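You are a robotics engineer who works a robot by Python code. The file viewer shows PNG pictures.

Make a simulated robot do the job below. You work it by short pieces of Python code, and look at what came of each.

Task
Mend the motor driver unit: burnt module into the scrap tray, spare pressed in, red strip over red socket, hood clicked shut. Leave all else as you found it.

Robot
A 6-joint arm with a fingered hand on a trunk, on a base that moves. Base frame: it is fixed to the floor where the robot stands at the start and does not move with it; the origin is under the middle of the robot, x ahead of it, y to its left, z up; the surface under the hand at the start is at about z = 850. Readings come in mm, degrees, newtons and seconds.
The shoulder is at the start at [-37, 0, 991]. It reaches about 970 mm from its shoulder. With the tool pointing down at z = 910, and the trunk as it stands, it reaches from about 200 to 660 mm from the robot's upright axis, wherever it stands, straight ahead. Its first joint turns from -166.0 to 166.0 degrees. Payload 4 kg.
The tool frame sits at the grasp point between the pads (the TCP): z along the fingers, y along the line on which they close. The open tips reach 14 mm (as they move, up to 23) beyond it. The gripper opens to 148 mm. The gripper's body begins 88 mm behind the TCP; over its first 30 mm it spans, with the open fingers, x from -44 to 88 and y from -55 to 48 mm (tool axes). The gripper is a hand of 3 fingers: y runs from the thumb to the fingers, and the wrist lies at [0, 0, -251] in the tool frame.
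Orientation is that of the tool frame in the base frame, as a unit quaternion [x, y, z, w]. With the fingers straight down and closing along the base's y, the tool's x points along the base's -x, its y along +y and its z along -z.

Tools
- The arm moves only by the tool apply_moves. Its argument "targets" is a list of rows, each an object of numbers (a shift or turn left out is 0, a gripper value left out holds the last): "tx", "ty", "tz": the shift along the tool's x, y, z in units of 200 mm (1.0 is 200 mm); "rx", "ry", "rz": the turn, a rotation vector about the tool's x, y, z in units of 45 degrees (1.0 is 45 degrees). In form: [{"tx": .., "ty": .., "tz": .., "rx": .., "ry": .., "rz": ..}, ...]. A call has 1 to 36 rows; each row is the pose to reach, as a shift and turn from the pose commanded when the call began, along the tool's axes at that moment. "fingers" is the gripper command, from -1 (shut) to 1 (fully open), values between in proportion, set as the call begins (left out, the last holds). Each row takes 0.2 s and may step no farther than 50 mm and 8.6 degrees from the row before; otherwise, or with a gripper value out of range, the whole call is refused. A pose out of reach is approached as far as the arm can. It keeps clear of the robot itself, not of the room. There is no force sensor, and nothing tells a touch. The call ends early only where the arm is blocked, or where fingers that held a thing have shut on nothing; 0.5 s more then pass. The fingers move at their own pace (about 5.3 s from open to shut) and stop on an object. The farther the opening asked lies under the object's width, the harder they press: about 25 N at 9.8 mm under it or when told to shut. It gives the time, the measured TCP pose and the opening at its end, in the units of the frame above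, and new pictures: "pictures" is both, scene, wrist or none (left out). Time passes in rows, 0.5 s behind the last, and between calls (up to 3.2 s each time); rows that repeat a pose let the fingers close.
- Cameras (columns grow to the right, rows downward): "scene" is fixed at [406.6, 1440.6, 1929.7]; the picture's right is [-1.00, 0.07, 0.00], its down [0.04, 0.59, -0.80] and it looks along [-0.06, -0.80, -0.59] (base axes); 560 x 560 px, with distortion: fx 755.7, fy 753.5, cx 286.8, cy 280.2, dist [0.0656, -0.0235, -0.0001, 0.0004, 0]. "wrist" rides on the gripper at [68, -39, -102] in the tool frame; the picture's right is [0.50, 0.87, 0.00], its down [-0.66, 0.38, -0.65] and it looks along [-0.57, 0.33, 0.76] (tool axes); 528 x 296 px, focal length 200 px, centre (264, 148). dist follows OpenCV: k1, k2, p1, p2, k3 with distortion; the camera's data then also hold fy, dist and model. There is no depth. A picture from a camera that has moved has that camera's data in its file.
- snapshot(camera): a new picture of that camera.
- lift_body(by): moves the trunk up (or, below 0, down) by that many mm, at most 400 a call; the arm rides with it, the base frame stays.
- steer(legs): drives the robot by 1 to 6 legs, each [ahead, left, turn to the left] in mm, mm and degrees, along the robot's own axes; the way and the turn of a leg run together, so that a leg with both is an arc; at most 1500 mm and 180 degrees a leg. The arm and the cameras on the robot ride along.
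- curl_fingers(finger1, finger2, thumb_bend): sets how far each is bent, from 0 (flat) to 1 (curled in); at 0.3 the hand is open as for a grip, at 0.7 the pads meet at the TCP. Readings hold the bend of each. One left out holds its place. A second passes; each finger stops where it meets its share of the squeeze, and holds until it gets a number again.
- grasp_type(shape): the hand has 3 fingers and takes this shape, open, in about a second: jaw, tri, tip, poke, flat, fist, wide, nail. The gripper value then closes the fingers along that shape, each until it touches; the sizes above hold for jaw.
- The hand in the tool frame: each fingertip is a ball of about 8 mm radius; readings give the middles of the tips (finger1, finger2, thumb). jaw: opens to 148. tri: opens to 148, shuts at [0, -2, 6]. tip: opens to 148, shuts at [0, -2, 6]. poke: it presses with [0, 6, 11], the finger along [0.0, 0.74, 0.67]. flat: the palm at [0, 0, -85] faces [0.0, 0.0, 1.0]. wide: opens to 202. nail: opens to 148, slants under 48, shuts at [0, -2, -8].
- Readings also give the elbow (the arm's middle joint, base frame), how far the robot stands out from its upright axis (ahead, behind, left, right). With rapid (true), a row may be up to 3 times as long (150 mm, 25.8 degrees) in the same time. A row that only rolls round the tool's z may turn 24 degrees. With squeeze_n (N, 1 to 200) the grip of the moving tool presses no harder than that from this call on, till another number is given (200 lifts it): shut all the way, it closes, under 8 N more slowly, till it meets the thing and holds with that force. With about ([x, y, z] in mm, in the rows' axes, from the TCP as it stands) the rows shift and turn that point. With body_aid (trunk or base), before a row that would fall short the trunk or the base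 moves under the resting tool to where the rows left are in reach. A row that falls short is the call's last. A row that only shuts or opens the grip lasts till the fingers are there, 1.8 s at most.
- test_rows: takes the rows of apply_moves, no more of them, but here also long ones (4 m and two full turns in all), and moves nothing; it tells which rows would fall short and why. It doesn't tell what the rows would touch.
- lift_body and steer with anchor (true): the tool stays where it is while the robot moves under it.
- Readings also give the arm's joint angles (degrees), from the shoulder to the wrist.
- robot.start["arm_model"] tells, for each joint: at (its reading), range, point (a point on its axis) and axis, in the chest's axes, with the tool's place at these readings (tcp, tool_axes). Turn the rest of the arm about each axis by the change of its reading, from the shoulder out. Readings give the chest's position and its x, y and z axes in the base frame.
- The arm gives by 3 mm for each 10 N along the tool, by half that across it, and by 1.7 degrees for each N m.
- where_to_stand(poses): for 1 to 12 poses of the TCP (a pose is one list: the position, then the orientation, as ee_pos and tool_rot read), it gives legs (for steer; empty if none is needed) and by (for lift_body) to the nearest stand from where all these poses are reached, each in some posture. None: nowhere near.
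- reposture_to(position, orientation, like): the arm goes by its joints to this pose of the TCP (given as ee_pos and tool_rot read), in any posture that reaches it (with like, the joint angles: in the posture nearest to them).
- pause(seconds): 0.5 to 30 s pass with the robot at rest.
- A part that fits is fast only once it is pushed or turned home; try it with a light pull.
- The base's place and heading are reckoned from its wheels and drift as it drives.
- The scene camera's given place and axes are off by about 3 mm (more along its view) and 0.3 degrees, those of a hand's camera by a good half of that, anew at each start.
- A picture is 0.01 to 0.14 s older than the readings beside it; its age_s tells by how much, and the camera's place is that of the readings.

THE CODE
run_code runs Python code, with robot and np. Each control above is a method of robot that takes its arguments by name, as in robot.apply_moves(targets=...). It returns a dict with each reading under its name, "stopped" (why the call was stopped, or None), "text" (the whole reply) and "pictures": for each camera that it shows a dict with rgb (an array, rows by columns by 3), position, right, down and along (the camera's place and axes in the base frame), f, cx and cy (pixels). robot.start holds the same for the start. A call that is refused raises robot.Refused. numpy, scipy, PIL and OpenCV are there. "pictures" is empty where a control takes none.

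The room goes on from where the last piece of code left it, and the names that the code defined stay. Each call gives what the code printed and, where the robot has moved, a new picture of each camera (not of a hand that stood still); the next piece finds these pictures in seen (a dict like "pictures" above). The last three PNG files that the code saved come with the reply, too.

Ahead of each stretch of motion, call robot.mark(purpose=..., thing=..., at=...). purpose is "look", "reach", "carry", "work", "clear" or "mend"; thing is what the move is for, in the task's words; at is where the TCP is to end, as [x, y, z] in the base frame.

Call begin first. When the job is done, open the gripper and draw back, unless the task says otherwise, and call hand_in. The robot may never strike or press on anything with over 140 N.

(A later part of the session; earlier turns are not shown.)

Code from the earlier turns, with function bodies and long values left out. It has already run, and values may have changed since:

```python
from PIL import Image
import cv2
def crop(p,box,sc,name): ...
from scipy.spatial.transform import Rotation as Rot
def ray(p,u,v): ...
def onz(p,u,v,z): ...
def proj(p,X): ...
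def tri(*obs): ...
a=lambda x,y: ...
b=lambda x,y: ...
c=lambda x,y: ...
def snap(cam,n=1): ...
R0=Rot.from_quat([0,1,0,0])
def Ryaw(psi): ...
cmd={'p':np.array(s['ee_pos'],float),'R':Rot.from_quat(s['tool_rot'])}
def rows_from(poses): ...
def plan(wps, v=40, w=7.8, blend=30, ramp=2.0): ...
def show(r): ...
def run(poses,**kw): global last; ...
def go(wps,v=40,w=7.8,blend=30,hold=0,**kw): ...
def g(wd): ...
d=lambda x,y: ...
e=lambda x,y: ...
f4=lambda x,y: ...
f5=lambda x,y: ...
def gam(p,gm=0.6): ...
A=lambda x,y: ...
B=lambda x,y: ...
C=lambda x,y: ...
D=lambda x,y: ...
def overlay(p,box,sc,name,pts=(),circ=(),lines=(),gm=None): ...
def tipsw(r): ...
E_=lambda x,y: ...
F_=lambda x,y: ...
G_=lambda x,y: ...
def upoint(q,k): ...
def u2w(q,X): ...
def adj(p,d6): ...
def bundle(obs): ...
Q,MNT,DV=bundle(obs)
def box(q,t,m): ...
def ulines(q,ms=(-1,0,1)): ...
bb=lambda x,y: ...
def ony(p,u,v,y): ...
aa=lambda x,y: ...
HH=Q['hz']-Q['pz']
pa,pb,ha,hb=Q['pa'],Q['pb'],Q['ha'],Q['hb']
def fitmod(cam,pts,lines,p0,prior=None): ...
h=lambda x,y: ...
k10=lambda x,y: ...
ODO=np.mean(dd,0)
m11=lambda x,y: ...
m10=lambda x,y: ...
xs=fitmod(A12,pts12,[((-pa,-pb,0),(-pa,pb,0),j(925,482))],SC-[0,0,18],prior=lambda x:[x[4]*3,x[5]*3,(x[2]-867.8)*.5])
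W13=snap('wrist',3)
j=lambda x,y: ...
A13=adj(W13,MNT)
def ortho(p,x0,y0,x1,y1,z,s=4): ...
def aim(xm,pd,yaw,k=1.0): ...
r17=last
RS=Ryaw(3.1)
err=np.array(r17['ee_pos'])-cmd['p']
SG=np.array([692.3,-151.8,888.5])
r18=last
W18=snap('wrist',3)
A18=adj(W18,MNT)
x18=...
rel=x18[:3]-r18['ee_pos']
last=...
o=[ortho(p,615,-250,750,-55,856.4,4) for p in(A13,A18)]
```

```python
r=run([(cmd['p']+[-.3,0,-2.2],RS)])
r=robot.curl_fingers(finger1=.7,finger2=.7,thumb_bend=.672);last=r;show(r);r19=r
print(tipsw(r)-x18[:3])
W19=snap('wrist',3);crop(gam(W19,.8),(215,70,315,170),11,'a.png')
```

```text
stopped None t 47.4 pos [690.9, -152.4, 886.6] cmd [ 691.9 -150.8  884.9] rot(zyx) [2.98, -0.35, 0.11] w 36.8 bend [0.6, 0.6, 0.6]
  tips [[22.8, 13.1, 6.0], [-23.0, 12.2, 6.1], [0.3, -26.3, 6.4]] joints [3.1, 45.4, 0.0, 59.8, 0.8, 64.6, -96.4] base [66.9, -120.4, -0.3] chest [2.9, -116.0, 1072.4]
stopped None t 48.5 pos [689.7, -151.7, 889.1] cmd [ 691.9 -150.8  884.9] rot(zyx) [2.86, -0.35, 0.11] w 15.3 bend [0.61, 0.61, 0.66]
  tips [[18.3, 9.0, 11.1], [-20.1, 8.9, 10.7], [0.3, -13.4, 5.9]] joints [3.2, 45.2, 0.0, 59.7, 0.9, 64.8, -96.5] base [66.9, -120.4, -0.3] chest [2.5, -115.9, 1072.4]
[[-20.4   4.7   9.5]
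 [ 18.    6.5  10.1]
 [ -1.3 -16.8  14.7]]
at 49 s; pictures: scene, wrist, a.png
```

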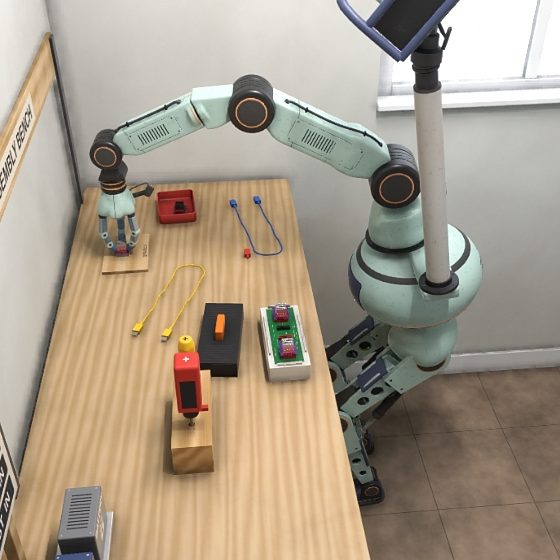

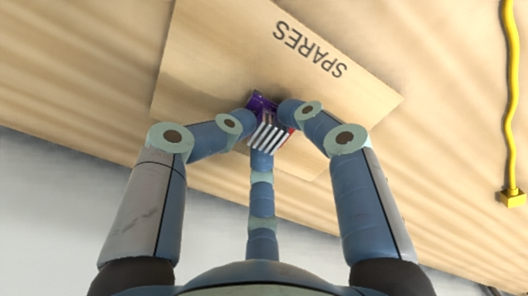

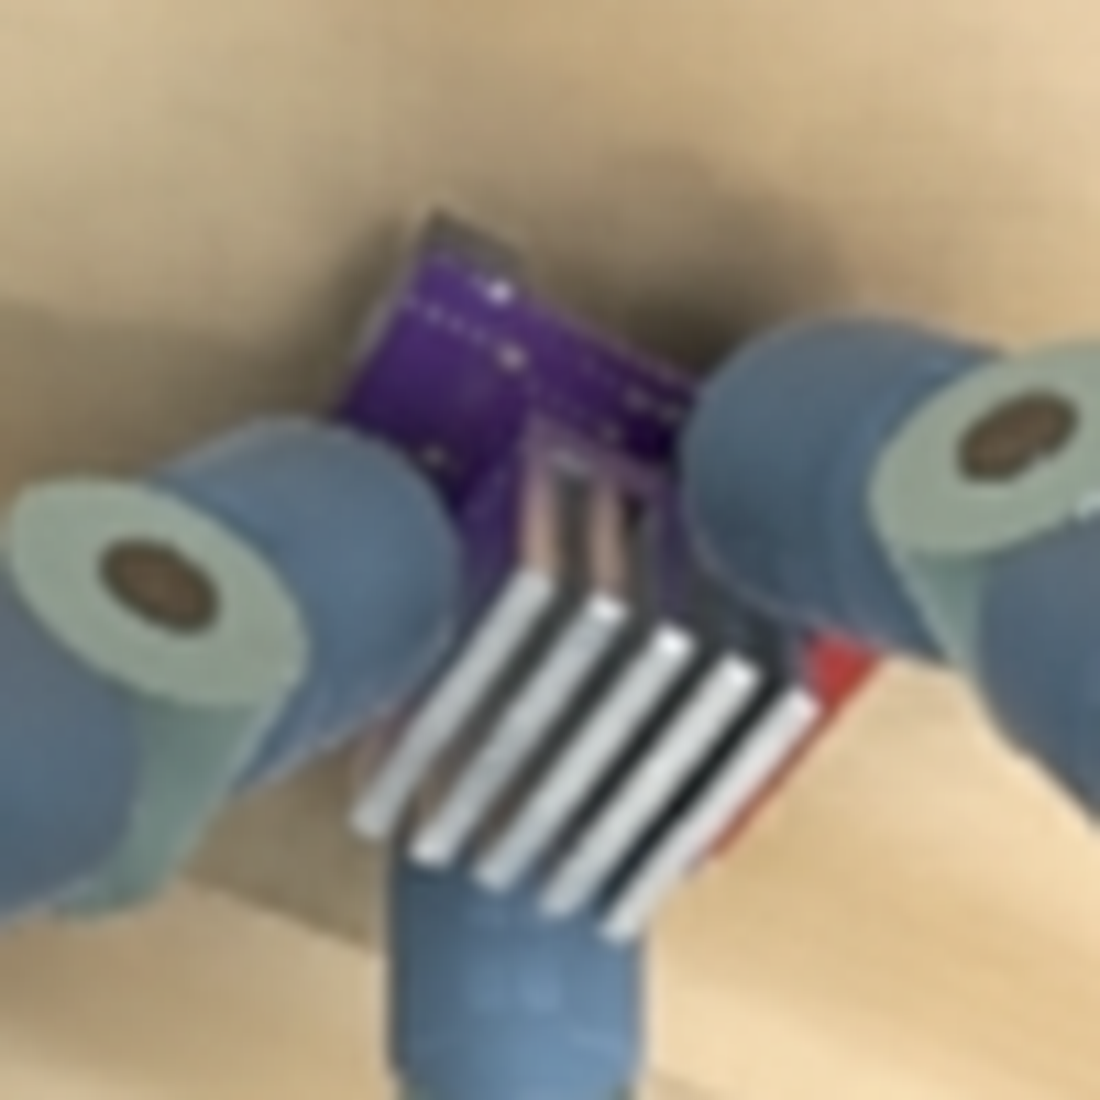

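```python
p0=cmd['p'].copy()
robot.mark(purpose='carry',thing='spare module',at=[314.6,230,923])
r=run([(p0+[0,0,z],RS) for z in(2,4,6,9,13,18,24,30)])
r20=last;W20=snap('wrist',3);crop(gam(W20,.8),(215,70,315,170),11,'a.png')
S20=snap('scene',3);crop(S20,(88,200,152,272),15,'b.png')
```

```text
stopped None t 50.5 pos [690.4, -150.7, 917.7] cmd [ 691.9 -150.8  914.9] rot(zyx) [2.86, -0.35, 0.22] w 15.4 bend [0.61, 0.61, 0.66]
  tips [[18.3, 9.0, 11.1], [-18.6, 9.9, 11.3], [0.3, -15.5, 5.6]] joints [3.1, 43.6, 0.0, 58.2, 0.7, 68.0, -96.3] base [66.9, -120.4, -0.3] chest [2.9, -116.1, 1072.4]
at 51 s; pictures: scene, wrist, a.png, b.png
```

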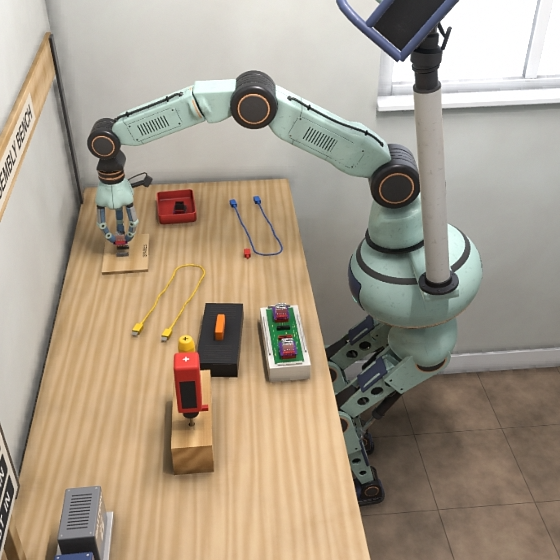

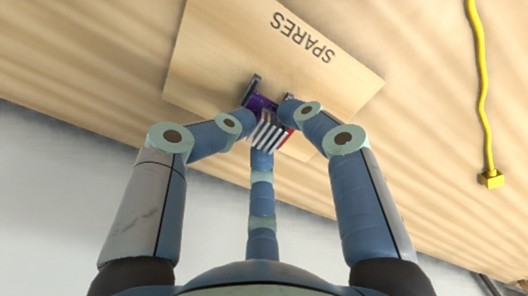

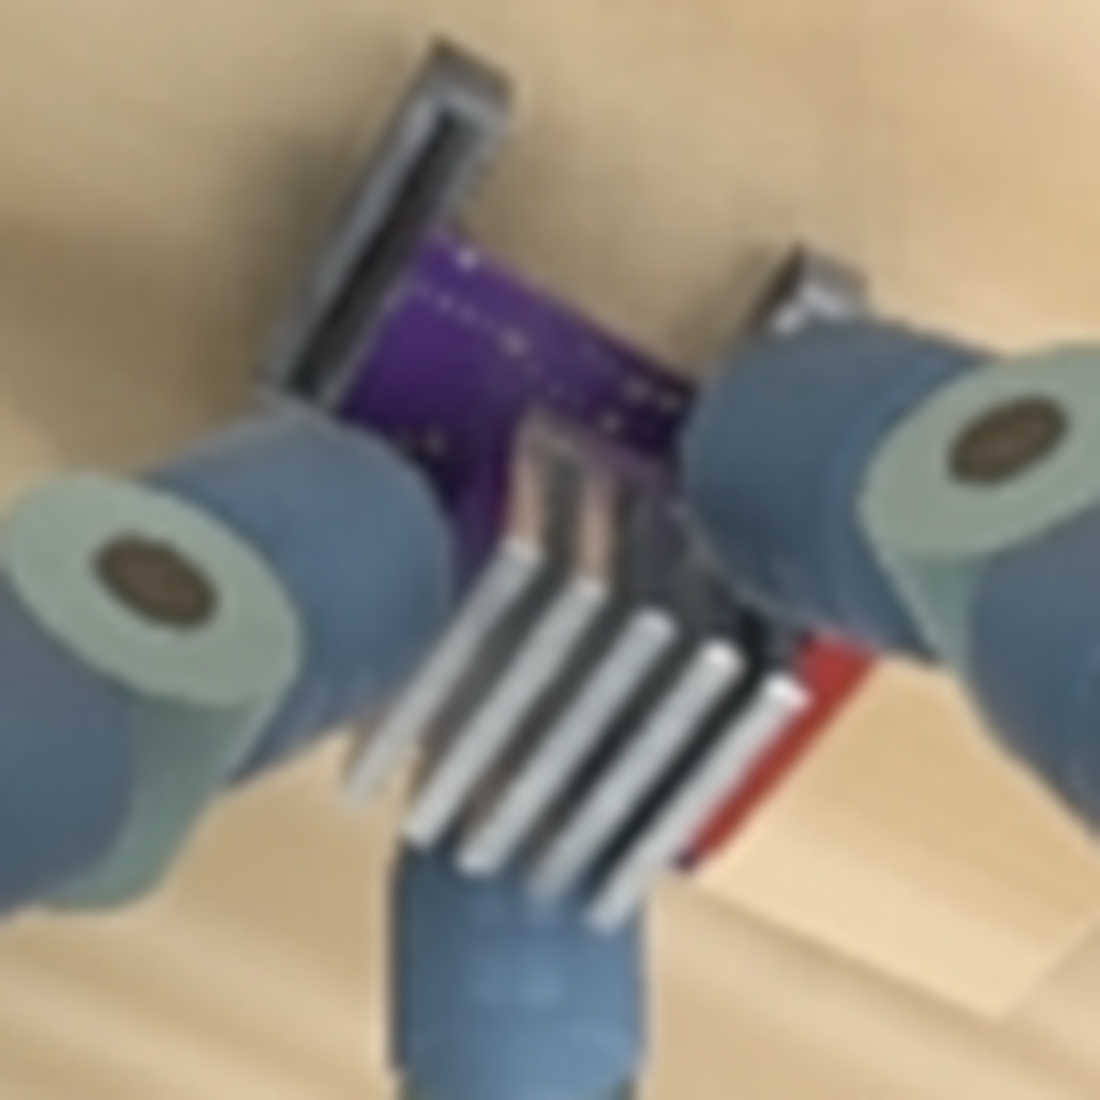

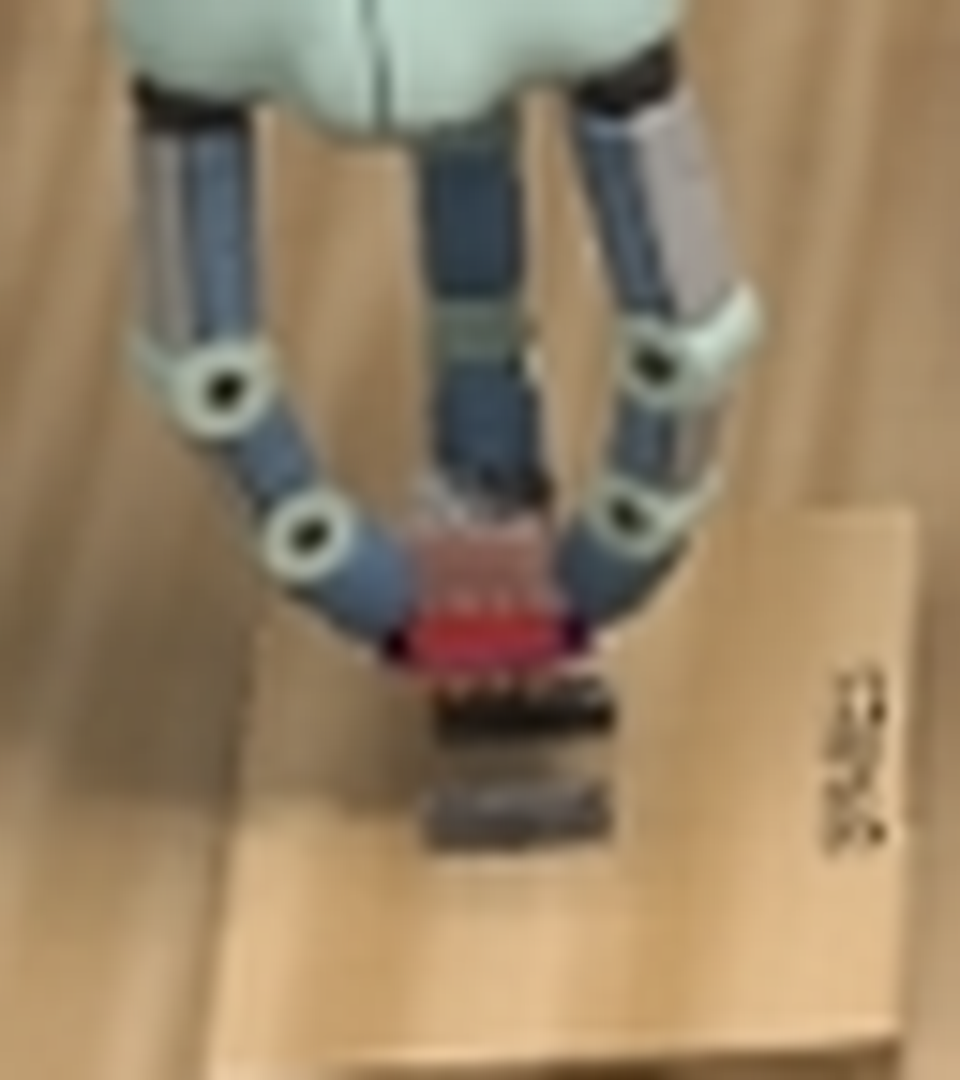

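```python
A20=adj(W20,MNT)
x20=fitmod(A20,[((-pa,-pb,0),j(445,222)),((pa,pb,0),j(690,875)),((-ha,-hb,HH),j(515,536)),((ha,-hb,HH),j(336,795)),((ha,hb,HH),j(610,935)),((-ha,hb,HH),j(806,692))],[((-pa,-pb,0),(-pa,pb,0),j(695,378)),((-pa,-pb,0),(pa,-pb,0),j(333,412))],xs[:3]+[0,0,30]);print(x20[:3]-r20['ee_pos'])
print(Rot.from_euler('ZYX',x20[3:],degrees=True).inv().apply(tipsw(r20)-x20[:3]))
Q2=dict(Q);Q2['ux']+=ODO[0];Q2['uy']+=ODO[1]
err=np.array(r20['ee_pos'])-cmd['p']
pT,RT=aim(x20,[Q2['ux'],Q2['uy'],Q['pz']],Q['psi']);pT=pT+err;print(pT,(RT*R0.inv()).as_euler('ZYX',degrees=True))
ps=plan([(cmd['p']+[-60,60,45],RS),(pT+[0,0,52],RT),(pT+[0,0,20],RT)],v=36,blend=20,ramp=2.5)+[(pT+[0,0,14],RT)]
t=robot.test_rows(targets=rows_from(ps))['text'];print(len(ps),t);print(np.array([p for p,_ in ps])[-7:]-pT)
if t.startswith('every') and abs(x20[5])<10 and abs(x20[4])<6:
    r=run(ps);r21=last;W21=snap('wrist',3)
    overlay(adj(W21,MNT),(120,0,380,200),5,'a.png',lines=ulines(Q2,(-1,1)),gm=.7)
    crop(gam(W21,.7),(215,70,315,170),11,'b.png')
```

```text
pose [691.93, -147.22, 895.75, 2.07, 0.8, 3.68] sd [0.35, 0.25, 0.55, 0.33, 0.56, 0.52] rms 0.27
[  1.5   3.5 -21.9]
[[-20.2   6.   10.1]
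 [ 16.7   7.5  10.6]
 [ -1.9 -17.8  17.4]]
[312.8 232.1 926. ] [ 4.  -0.7 -3.7]
20 every row is in reach
fingertips at the last pose, as now bent (base frame): [[296.0, 241.0, 929.0], [333.0, 244.0, 930.0], [316.0, 218.0, 936.0]]
[[ 74.3 -75.2  47.8]
 [ 50.3 -50.9  49.1]
 [ 26.4 -26.7  50.5]
 [  5.1  -5.1  48. ]
 [  0.    0.   30.9]
 [  0.    0.   20. ]
 [  0.    0.   14. ]]
stopped None t 54.9 pos [314.6, 234.4, 941.4] cmd [312.8 232.1 940. ] rot(zyx) [3.93, -0.91, -3.59] w 15.4 bend [0.61, 0.61, 0.66]
  tips [[18.3, 9.0, 11.1], [-17.3, 10.6, 11.1], [0.3, -15.5, 5.6]] joints [-55.5, 17.0, 0.0, 110.0, -14.3, 50.6, -29.2] base [66.9, -120.4, -0.3] chest [3.0, -116.0, 1072.4]
at 55 s; pictures: scene, wrist, a.png, b.png
```

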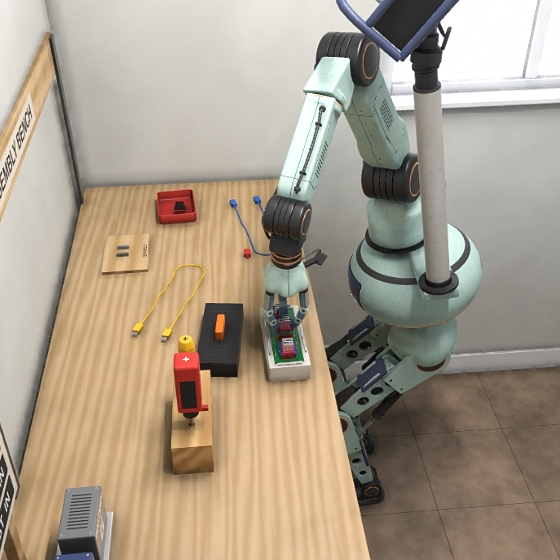

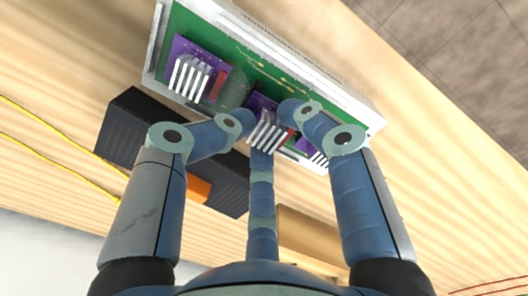

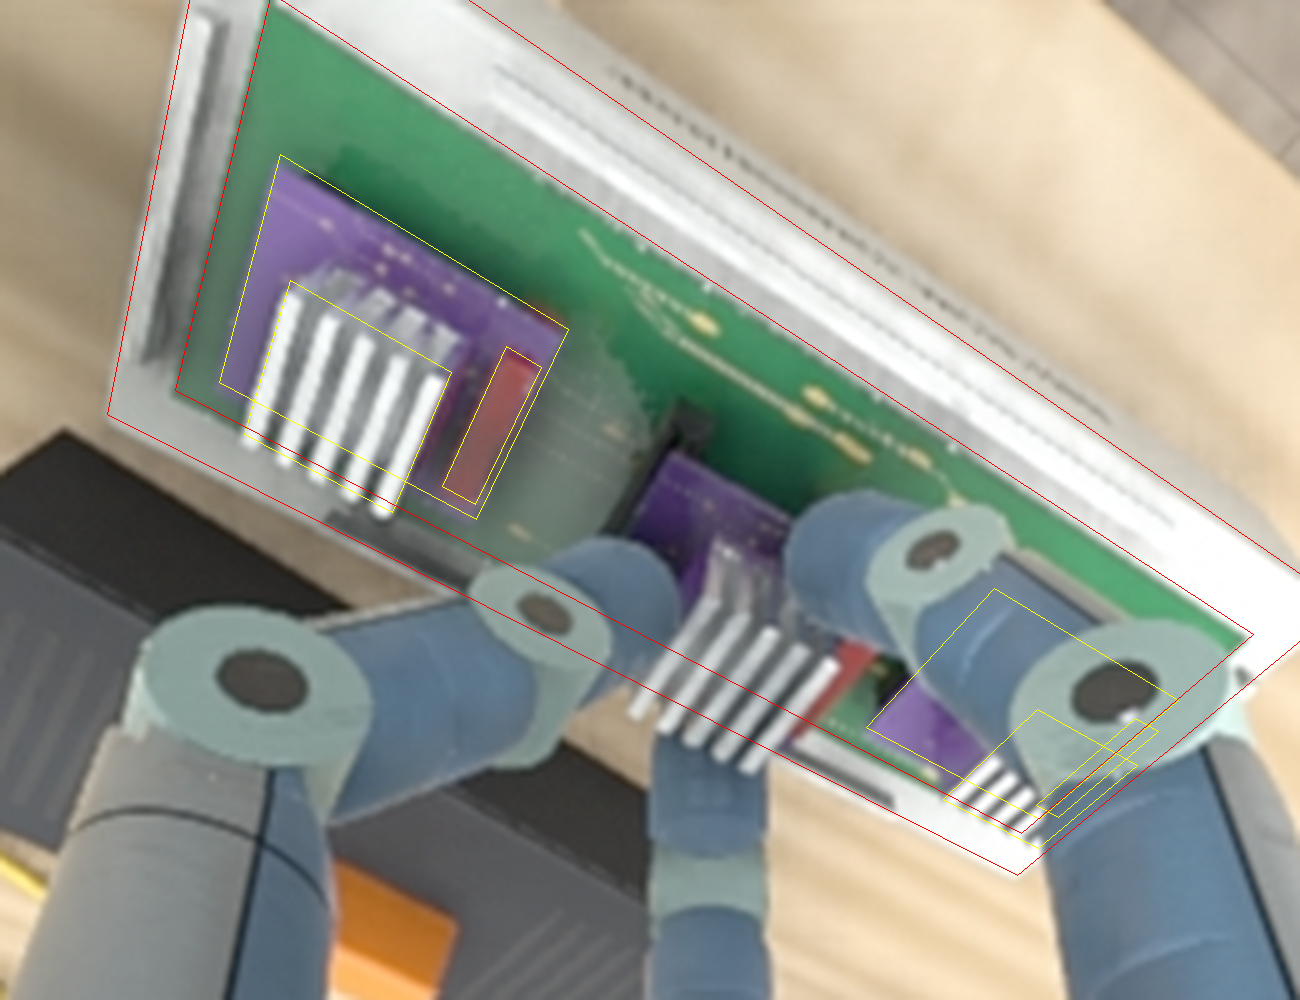

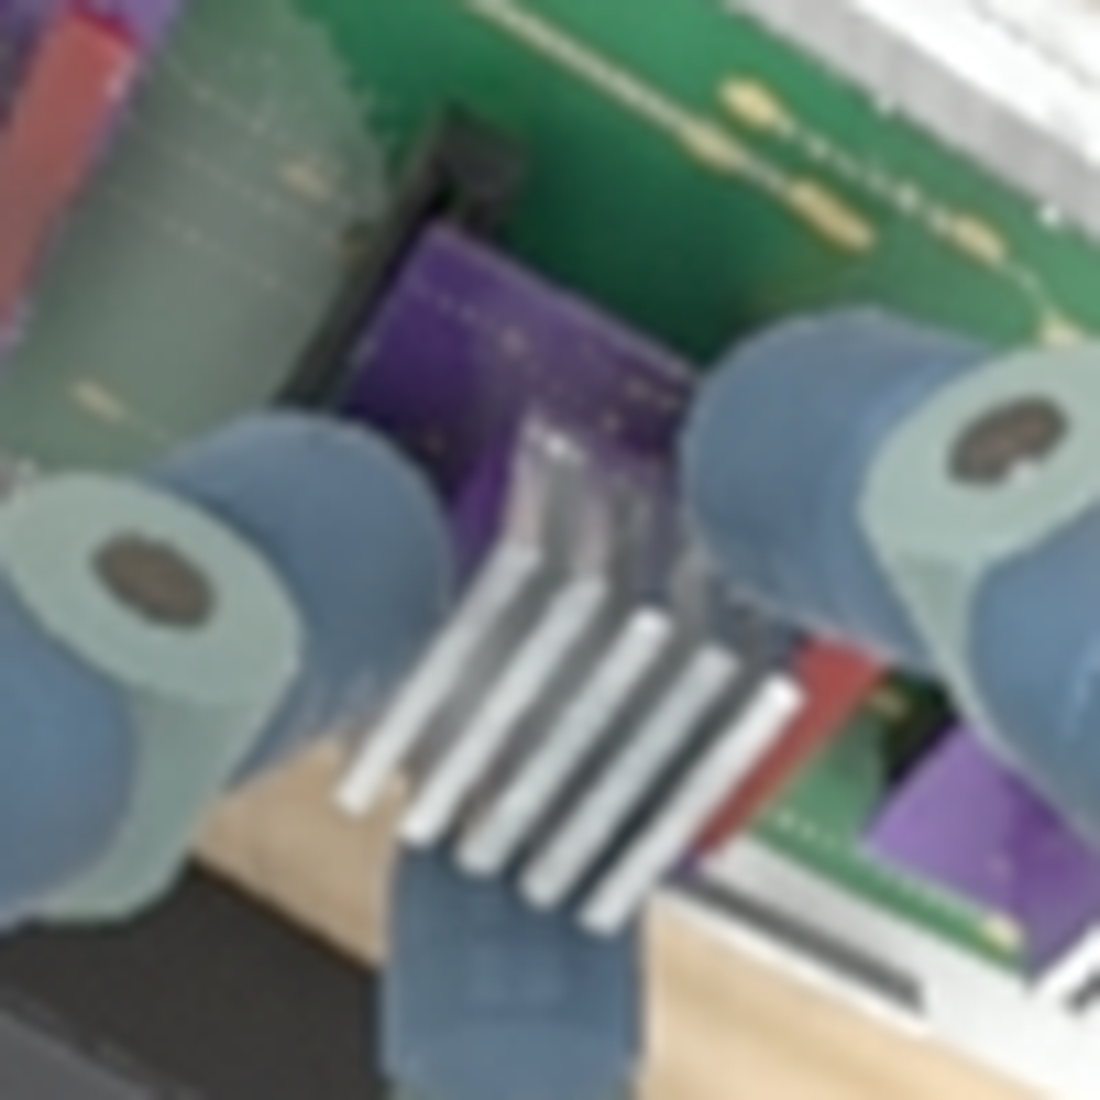

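```python
crop(gam(W21,.8),(135,0,275,115),9,'a.png')
```

```text
at 55 s; pictures: a.png
```

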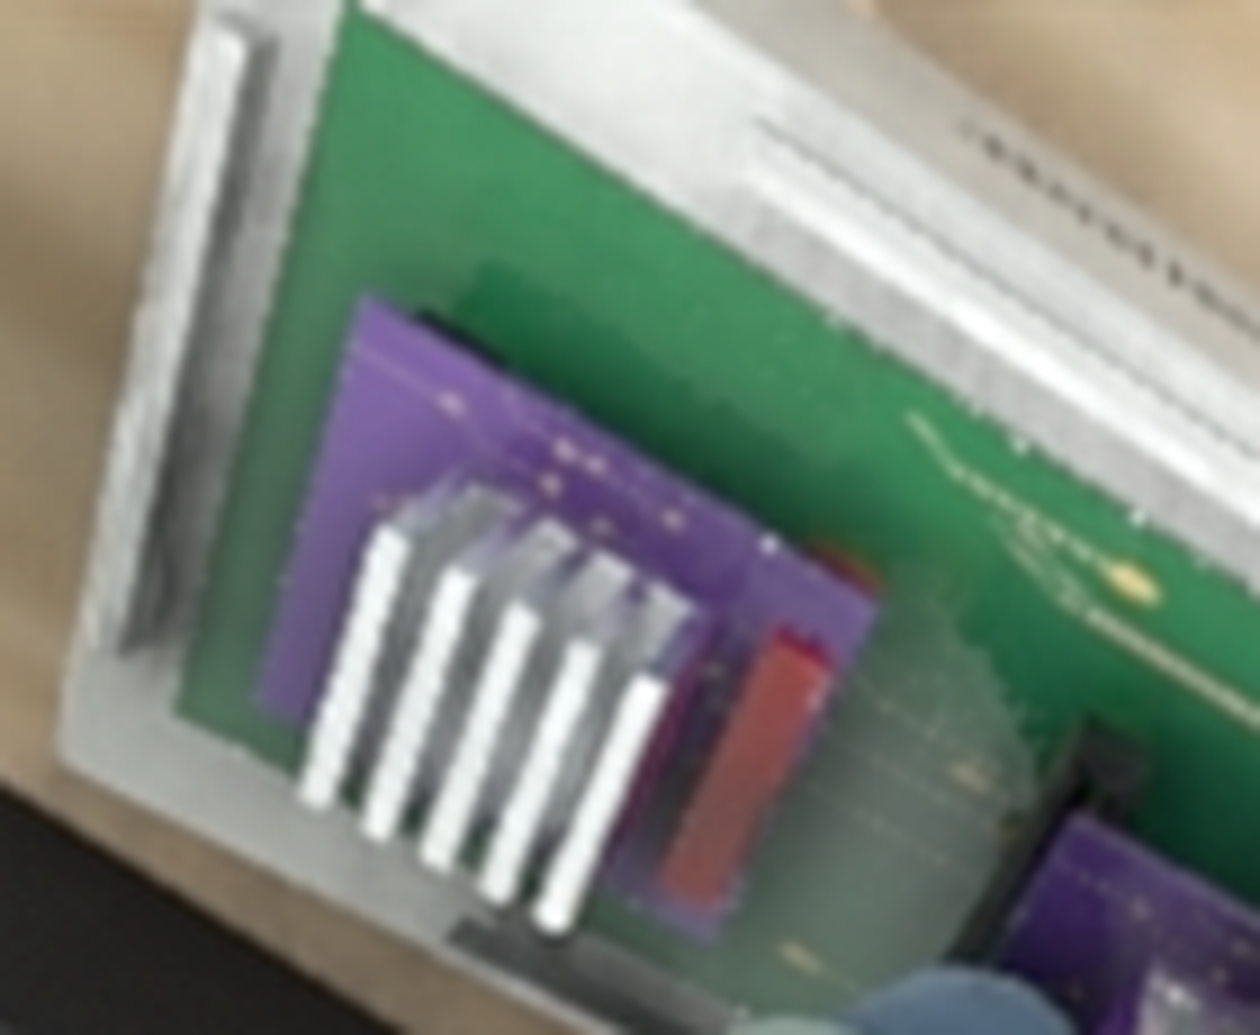

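```python
A21=adj(W21,MNT);n9=lambda x,y:np.array([135+x/9,y/9])
UP=lambda k:upoint(Q,k)-[0,0,Q['pz']]
u21=[(('pcb',-1,-1,-1),n9(362,293)),(('pcb',-1,1,-1),n9(252,703)),(('pcb',-1,-1,1),n9(882,607)),(('pcb',-1,1,1),n9(715,947)),
(('hs',-1,-1,-1),n9(378,520)),(('hs',-1,1,-1),n9(298,800)),(('hs',-1,1,1),n9(564,937)),(('hs',-1,-1,1),n9(668,686)),
(('gr',0,1,-1),n9(170,712)),(('gr',0,-1,-1),n9(343,0)),(('base',0,1,-1),n9(50,758)),(('via',0),n9(800,958)),(('via',1),n9(1133,582)),
(('via',2),j(748,102)),(('via',5),j(712,146)),(('via',3),j(975,238)),(('via',4),j(1062,332)),(('pcb',1,1,-1),j(860,842))]
U21=fitmod(A21,[(UP(k),uv) for k,uv in u21],[],[Q2['ux'],Q2['uy'],Q['pz']],prior=lambda x:[x[4]*1.5,x[5]*1.5])
# pads on the module's own board, taken from the neighbour
Ru=Rot.from_euler('ZYX',U21[3:],degrees=True)
def onplane(cam,uv,X,R,z=0):
    o,d_=ray(cam,*uv);o=R.inv().apply(o-X);d_=R.inv().apply(d_);return o+d_*(z-o[2])/d_[2]
pads=[onplane(A21,n9(*q),U21[:3],Ru)+[0,Q['pitch'],0] for q in[(452,404),(550,484),(566,452)]];print(pads)
m21=[((-pa,-pb,0),j(440,220)),((pa,pb,0),j(690,878)),((-ha,-hb,HH),j(515,538)),((ha,-hb,HH),j(333,800)),((ha,hb,HH),j(608,938)),((-ha,hb,HH),j(805,693)),(pads[0],j(515,343)),(pads[1],j(610,420)),(pads[2],j(638,392))]
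x21=fitmod(A21,m21,[((-pa,-pb,0),(-pa,pb,0),j(697,375)),((-pa,-pb,0),(pa,-pb,0),j(330,412))],U21[:3]+[0,0,14])
print(U21-x21)
```

```text
pose [315.52, 234.37, 904.55, 2.99, -0.03, -0.15] sd [0.12, 0.06, 0.21, 0.09, 0.16, 0.13] rms 0.24
[array([-13.3, -12.5,   0. ]), array([-11.9,  -4.6,   0. ]), array([-14.6,  -4.3,   0. ])]
pose [315.63, 235.96, 919.51, 3.04, -0.22, -0.34] sd [0.3, 0.19, 0.52, 0.32, 0.52, 0.48] rms 0.32
[ -0.1  -1.6 -15.   -0.1   0.2   0.2]
at 55 s; pictures: none, as the robot has not moved
```

```python
def track(p1,p2,uvs,guess,win=11):
    g1,g2=[cv2.resize(cv2.cvtColor(p['rgb'],cv2.COLOR_RGB2GRAY),None,fx=4,fy=4,interpolation=cv2.INTER_CUBIC) for p in(p1,p2)]
    out=[]
    for uv,gs in zip(uvs,guess):
        T=cv2.getRectSubPix(g1,(win*4+1,win*4+1),tuple(np.array(uv)*4-.5));S=cv2.getRectSubPix(g2,(win*4+41,win*4+41),tuple(np.array(gs)*4-.5))
        m=cv2.matchTemplate(S,T,cv2.TM_CCOEFF_NORMED);_,mx,_,lc=cv2.minMaxLoc(m);out.append((np.array(gs)+(np.array(lc)-20)/4,mx))
    return out
def measure(W):
    Aw=adj(W,MNT);X=[UP(k) for k,_ in u21]
    tr=track(W21,W,[uv for _,uv in u21],proj(Aw,Ru.apply(X)+U21[:3]))
    ok=[(x_,uv) for x_,(uv,m) in zip(X,tr) if m>.85 and uv[1]>6];print(len(ok),'unit points')
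    U=fitmod(Aw,ok,[],U21[:3],prior=lambda x:[x[4]*1.5,x[5]*1.5])
    tr=track(W21,W,[uv for _,uv in m21],[uv for _,uv in m21],9);print([((uv-m21[i][1]).round(1).tolist(),round(m,2)) for i,(uv,m) in enumerate(tr)])
    xm=fitmod(Aw,m21,[((-pa,-pb,0),(-pa,pb,0),j(697,375)),((-pa,-pb,0),(pa,-pb,0),j(330,412))],U[:3]+[0,0,5])
    print('left (if not slipped)',U-xm);return U,xm
p0=cmd['p'].copy()
r=run([(p0+[0,-1.3,-2.5],RT),(p0+[0,-1.6,-5.5],RT)]);r22=last;W22=snap('wrist',3)
U22,x22=measure(W22)
crop(gam(W22,.6),(215,70,315,170),11,'a.png')
```

```text
stopped None t 55.7 pos [313.9, 231.6, 934.8] cmd [312.8 230.5 934.5] rot(zyx) [3.93, -0.91, -3.59] w 15.4 bend [0.61, 0.61, 0.66]
  tips [[18.3, 9.0, 11.1], [-17.3, 10.6, 11.1], [0.3, -15.5, 5.6]] joints [-55.2, 17.2, 0.0, 110.7, -14.4, 49.6, -29.3] base [66.9, -120.4, -0.3] chest [3.0, -116.0, 1072.4]
13 unit points
pose [314.98, 235.67, 903.62, 2.99, -0.1, -0.11] sd [0.14, 0.07, 0.24, 0.1, 0.17, 0.14] rms 0.3
[([-1.0, -0.2], 0.81), ([2.8, -3.0], 0.81), ([-0.2, 0.2], 0.97), ([-0.2, 0.2], 0.92), ([-0.2, 0.2], 0.93), ([0.0, 0.0], 0.98), ([0.0, 0.2], 0.96), ([0.0, 0.0], 1.0), ([0.0, 0.0], 0.95)]
pose [315.39, 234.7, 913.15, 3.03, -0.19, -0.37] sd [0.3, 0.19, 0.52, 0.32, 0.52, 0.48] rms 0.32
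left (if not slipped) [-0.4  1.  -9.5 -0.   0.1  0.3]
at 56 s; pictures: scene, wrist, a.png
```

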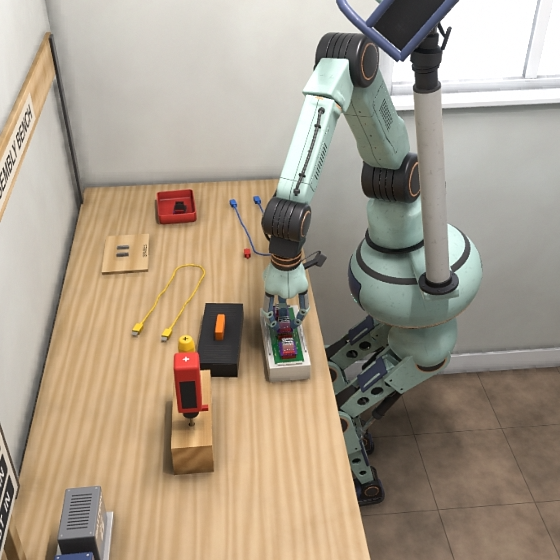

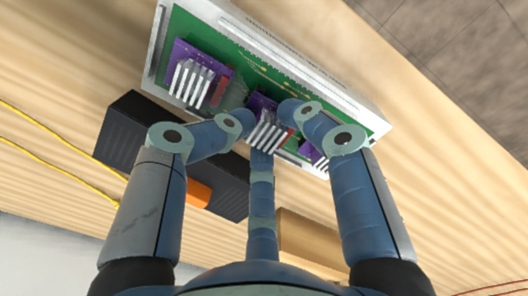

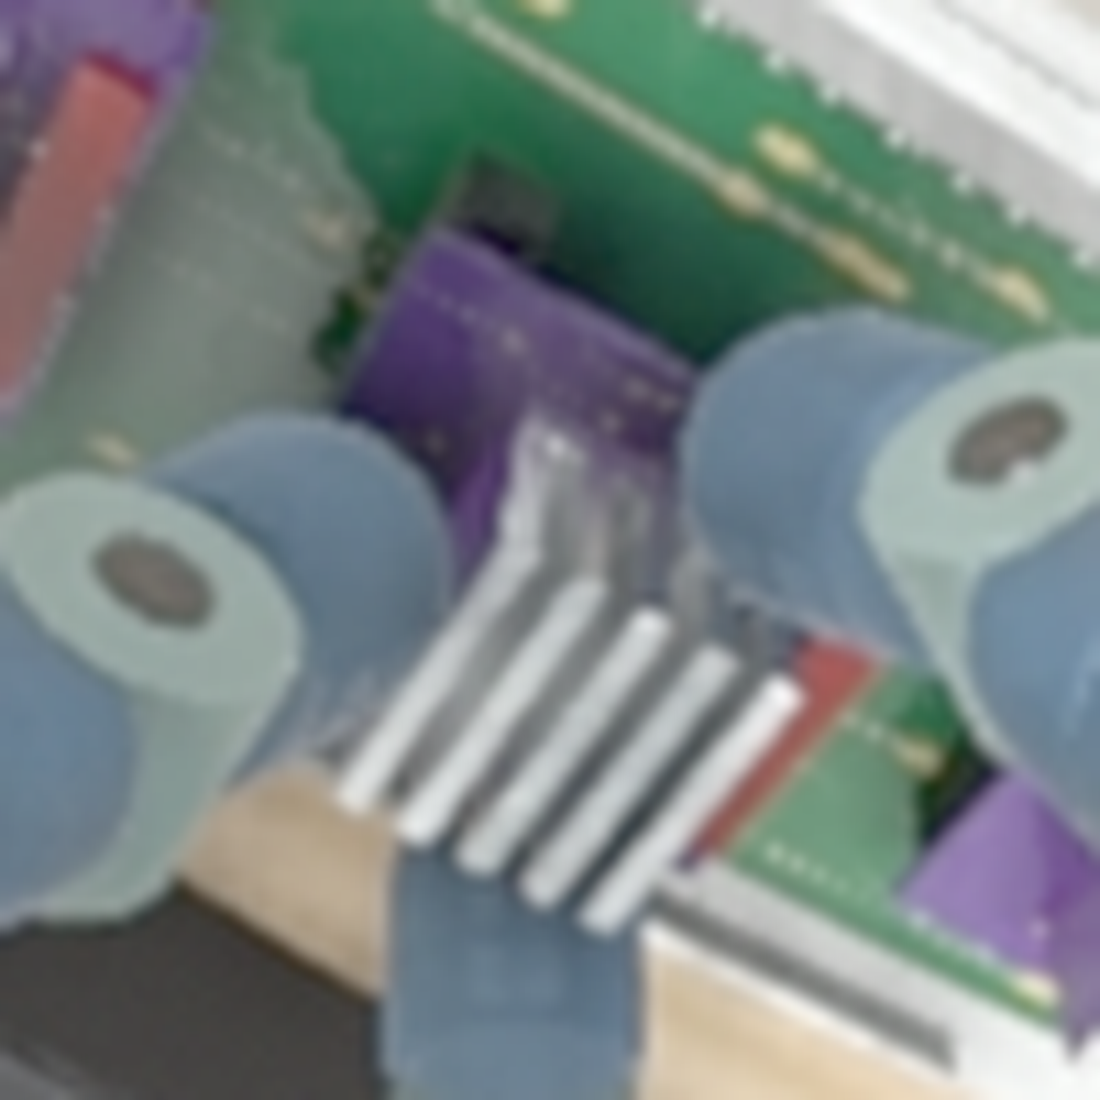

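```python
p0=cmd['p'].copy()
robot.mark(purpose='work',thing='spare module',at=(p0+[0,1,-10]).tolist())
r=run([(p0+[-.3,.8,-1],RT),(p0+[-.3,.8,-3],RT),(p0+[-.3,.8,-5],RT),(p0+[-.3,.8,-7],RT)]);r23=last;W23=snap('wrist',3)
U23,x23=measure(W23)
crop(gam(W23,.6),(215,70,315,170),11,'a.png')
```

```text
stopped None t 56.6 pos [314.7, 231.9, 928.4] cmd [312.5 231.3 927.5] rot(zyx) [3.81, -0.68, -3.58] w 15.3 bend [0.61, 0.61, 0.66]
  tips [[18.3, 9.0, 11.1], [-18.3, 9.2, 11.7], [-0.3, -13.4, 6.1]] joints [-55.2, 17.8, 0.0, 110.9, -14.6, 48.9, -29.0] base [66.9, -120.4, -0.3] chest [2.8, -116.1, 1072.4]
12 unit points
pose [315.12, 235.26, 904.75, 2.84, 0.12, -0.14] sd [0.16, 0.07, 0.25, 0.1, 0.17, 0.13] rms 0.39
[([-1.0, 0.5], 0.77), ([1.0, -0.2], 0.85), ([0.0, 0.8], 0.95), ([0.8, -0.2], 0.76), ([0.5, 0.2], 0.88), ([0.5, 0.2], 0.98), ([0.0, 0.5], 0.92), ([0.2, 0.2], 0.97), ([0.0, 0.2], 0.9)]
pose [315.28, 235.08, 909.02, 3.04, -0.15, -0.33] sd [0.3, 0.19, 0.52, 0.32, 0.52, 0.48] rms 0.32
left (if not slipped) [-0.2  0.2 -4.3 -0.2  0.3  0.2]
at 57 s; pictures: scene, wrist, a.png
```

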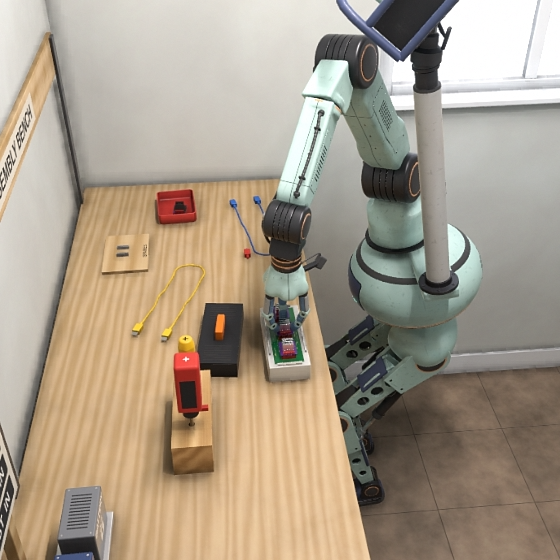

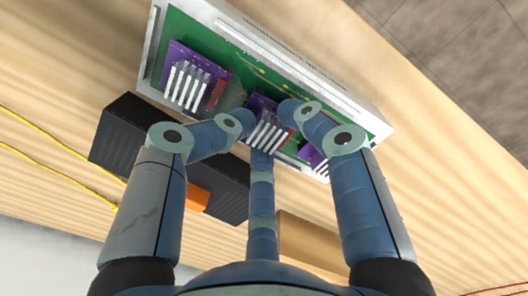

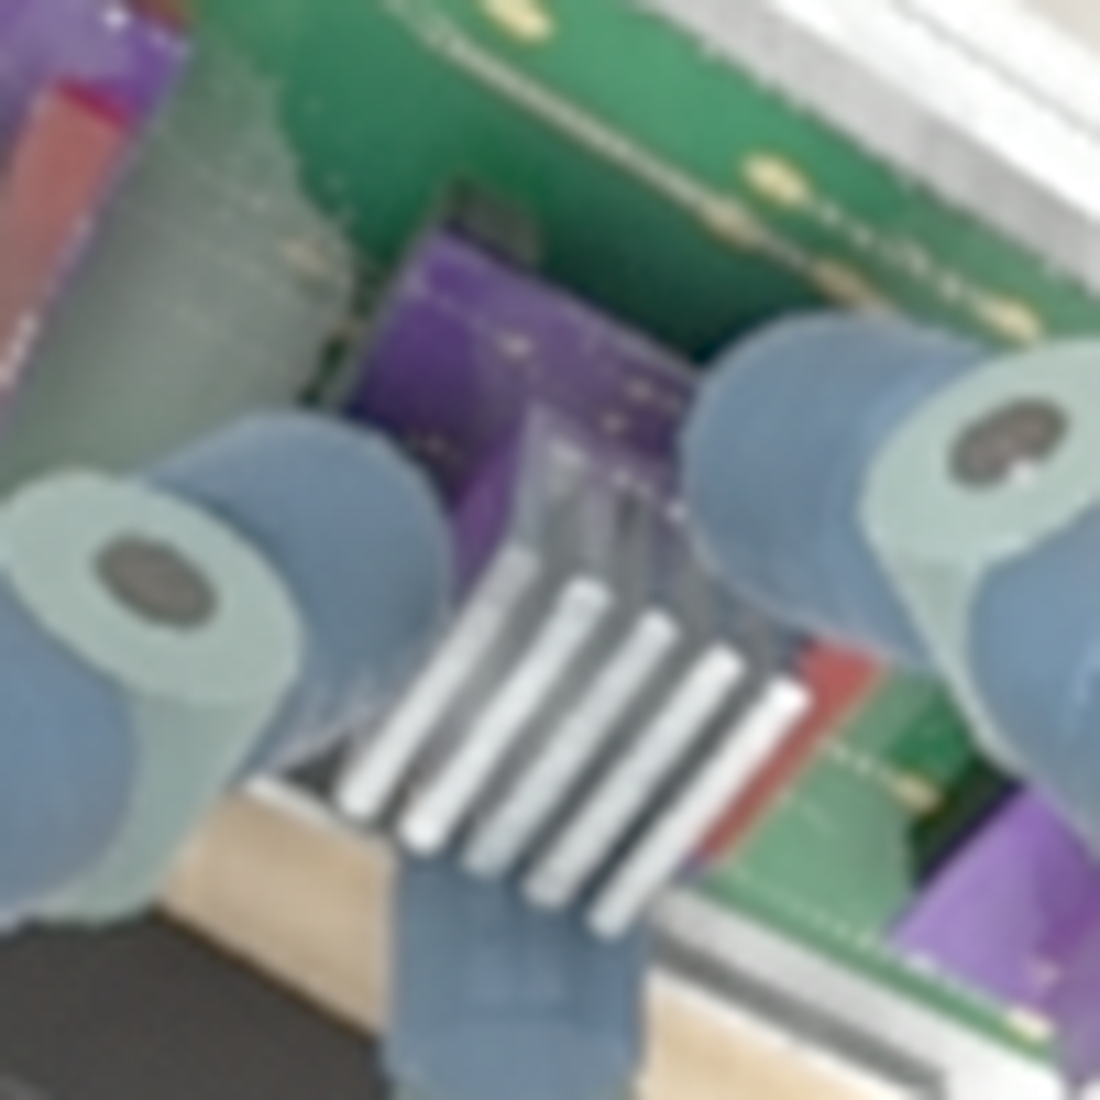

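```python
p0=cmd['p'].copy();PC=p0.copy()
r=run([(p0+[0,0,-z],RT) for z in(2,4,6,8,10)]);r24=last;W24=snap('wrist',3)
U24,x24=measure(W24)
crop(gam(W24,.6),(215,70,315,170),11,'a.png')
```

```text
stopped None t 58.0 pos [314.7, 232.6, 924.3] cmd [312.5 231.3 917.5] rot(zyx) [3.92, -0.81, -3.12] w 13.8 bend [0.62, 0.61, 0.68]
  tips [[18.3, 9.0, 11.1], [-18.7, 9.5, 11.6], [-0.3, -14.5, 7.0]] joints [-55.0, 18.2, 0.0, 111.2, -14.5, 47.7, -29.1] base [66.9, -120.4, -0.3] chest [2.7, -116.6, 1071.9]
11 unit points
pose [315.66, 236.1, 903.95, 2.71, 0.3, -0.13] sd [0.18, 0.07, 0.25, 0.11, 0.16, 0.13] rms 0.7
[([-1.2, 0.8], 0.75), ([-1.5, 2.2], 0.83), ([-0.2, 0.5], 0.95), ([-0.8, 0.8], 0.91), ([-0.8, 0.8], 0.92), ([-0.2, 0.8], 0.98), ([-0.8, 0.5], 0.91), ([0.5, 1.0], 0.93), ([-1.0, 0.8], 0.67)]
pose [315.55, 236.59, 903.02, 3.09, -0.27, 0.1] sd [0.3, 0.2, 0.52, 0.32, 0.52, 0.48] rms 0.32
left (if not slipped) [ 0.1 -0.5  0.9 -0.4  0.6 -0.2]
at 58 s; pictures: scene, wrist, a.png
```

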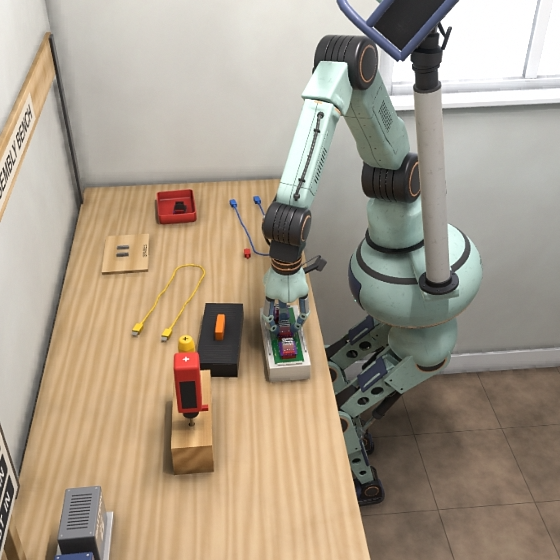

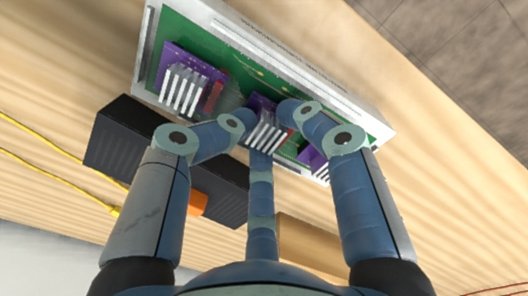

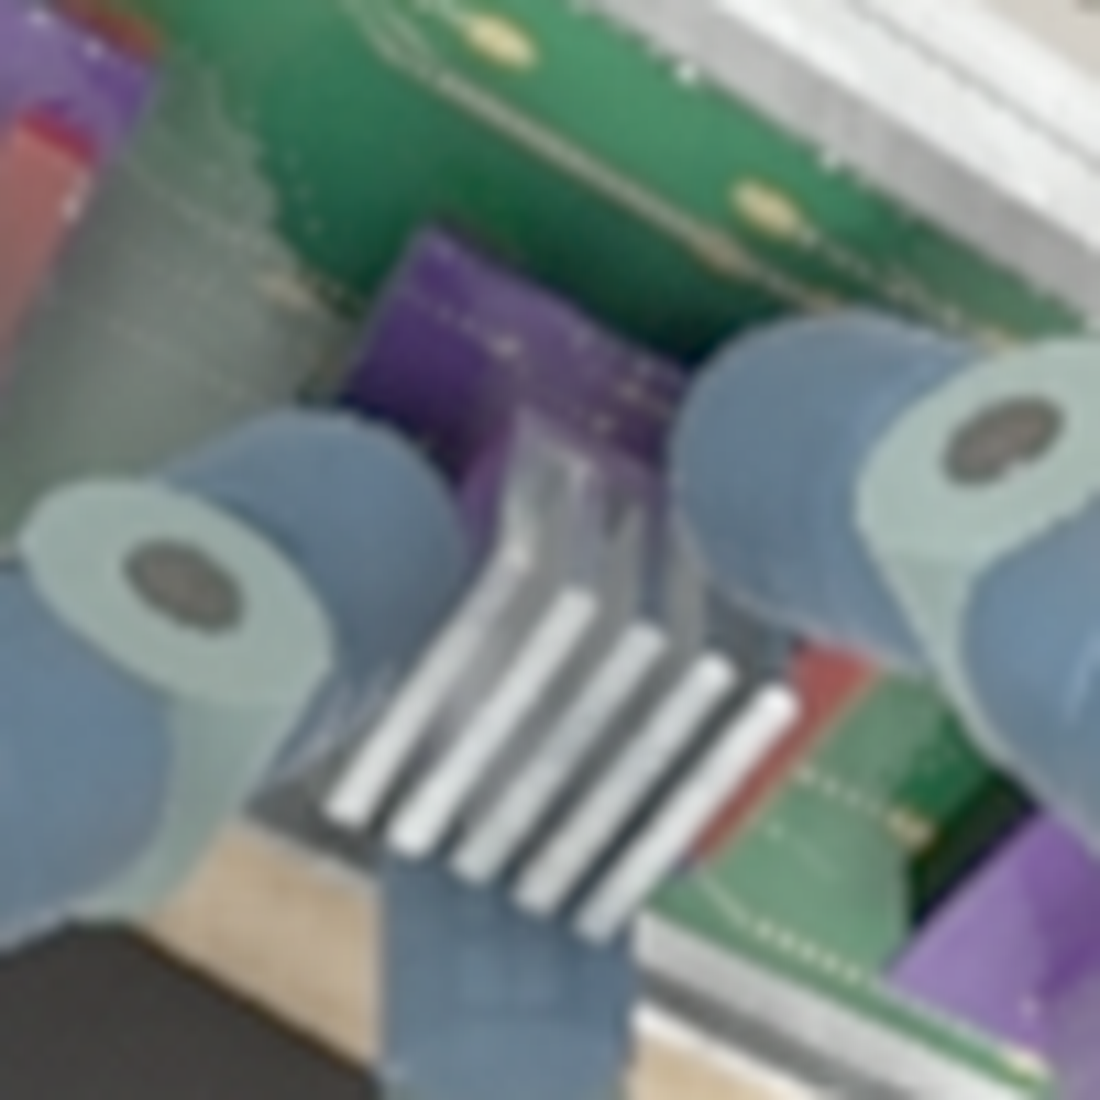

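```python
def unitfit(W,U0):
    # warp the reference picture point by point, then match
    Aw=adj(W,MNT);U=U0
    g1=cv2.cvtColor(W21['rgb'],cv2.COLOR_RGB2GRAY).astype(np.float32);g2=cv2.cvtColor(W['rgb'],cv2.COLOR_RGB2GRAY).astype(np.float32)
    for it in range(2):
        R2=Rot.from_euler('ZYX',U[3:],degrees=True);ok=[]
        for X in [UP(k) for k,_ in u21]+[p-[0,Q['pitch'],0] for p in pads]:
            def patch(gi,cam,R,T,n):
                xx,yy=np.meshgrid(np.arange(-n,n+1)/8,np.arange(-n,n+1)/8);uv=proj(cam,R.apply(X+np.c_[xx.ravel(),yy.ravel(),0*xx.ravel()])+T).reshape(*xx.shape,2).astype(np.float32)-.5
                return cv2.remap(gi,uv[...,0],uv[...,1],cv2.INTER_CUBIC,borderMode=cv2.BORDER_REPLICATE)
            m=cv2.matchTemplate(patch(g2,Aw,R2,U[:3],40),patch(g1,A21,Ru,U21[:3],24),cv2.TM_CCOEFF_NORMED);_,mx,_,lc=cv2.minMaxLoc(m)
            if mx>.9 and 0<min(lc) and max(lc)<32: ok.append((X,proj(Aw,R2.apply(X+np.r_[(np.array(lc)-16)/8,0])+U[:3])[0]))
        print(len(ok),end=' ');U=fitmod(Aw,ok,[],U[:3],prior=lambda x:[x[4]*1.5,x[5]*1.5])
    return U
def mlines(U,m=0):
    R2=Rot.from_euler('ZYX',U[3:],degrees=True)
    return [([R2.apply(UP((t,m,sx,sy)))+U[:3] for sx,sy in[(-1,-1),(1,-1),(1,1),(-1,1),(-1,-1)]],'yellow') for t in('pcb','hs','st')]
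def padpts(U,m=0): return [Rot.from_euler('ZYX',U[3:],degrees=True).apply(p+[0,m*Q['pitch'],0])+U[:3] for p in pads]
U24=unitfit(W24,U24)
overlay(adj(W24,MNT),(145,30,315,165),8,'a.png',lines=mlines(U24)+mlines(U24,-1),pts=padpts(U24)+padpts(U24,-1),gm=.65)
```

```text
11 pose [315.74, 236.16, 904.06, 3.11, -0.07, -0.08] sd [0.22, 0.08, 0.33, 0.15, 0.19, 0.16] rms 0.12
11 pose [315.66, 236.16, 904.16, 3.12, -0.06, -0.08] sd [0.22, 0.08, 0.33, 0.15, 0.19, 0.16] rms 0.13
at 58 s; pictures: a.png
```

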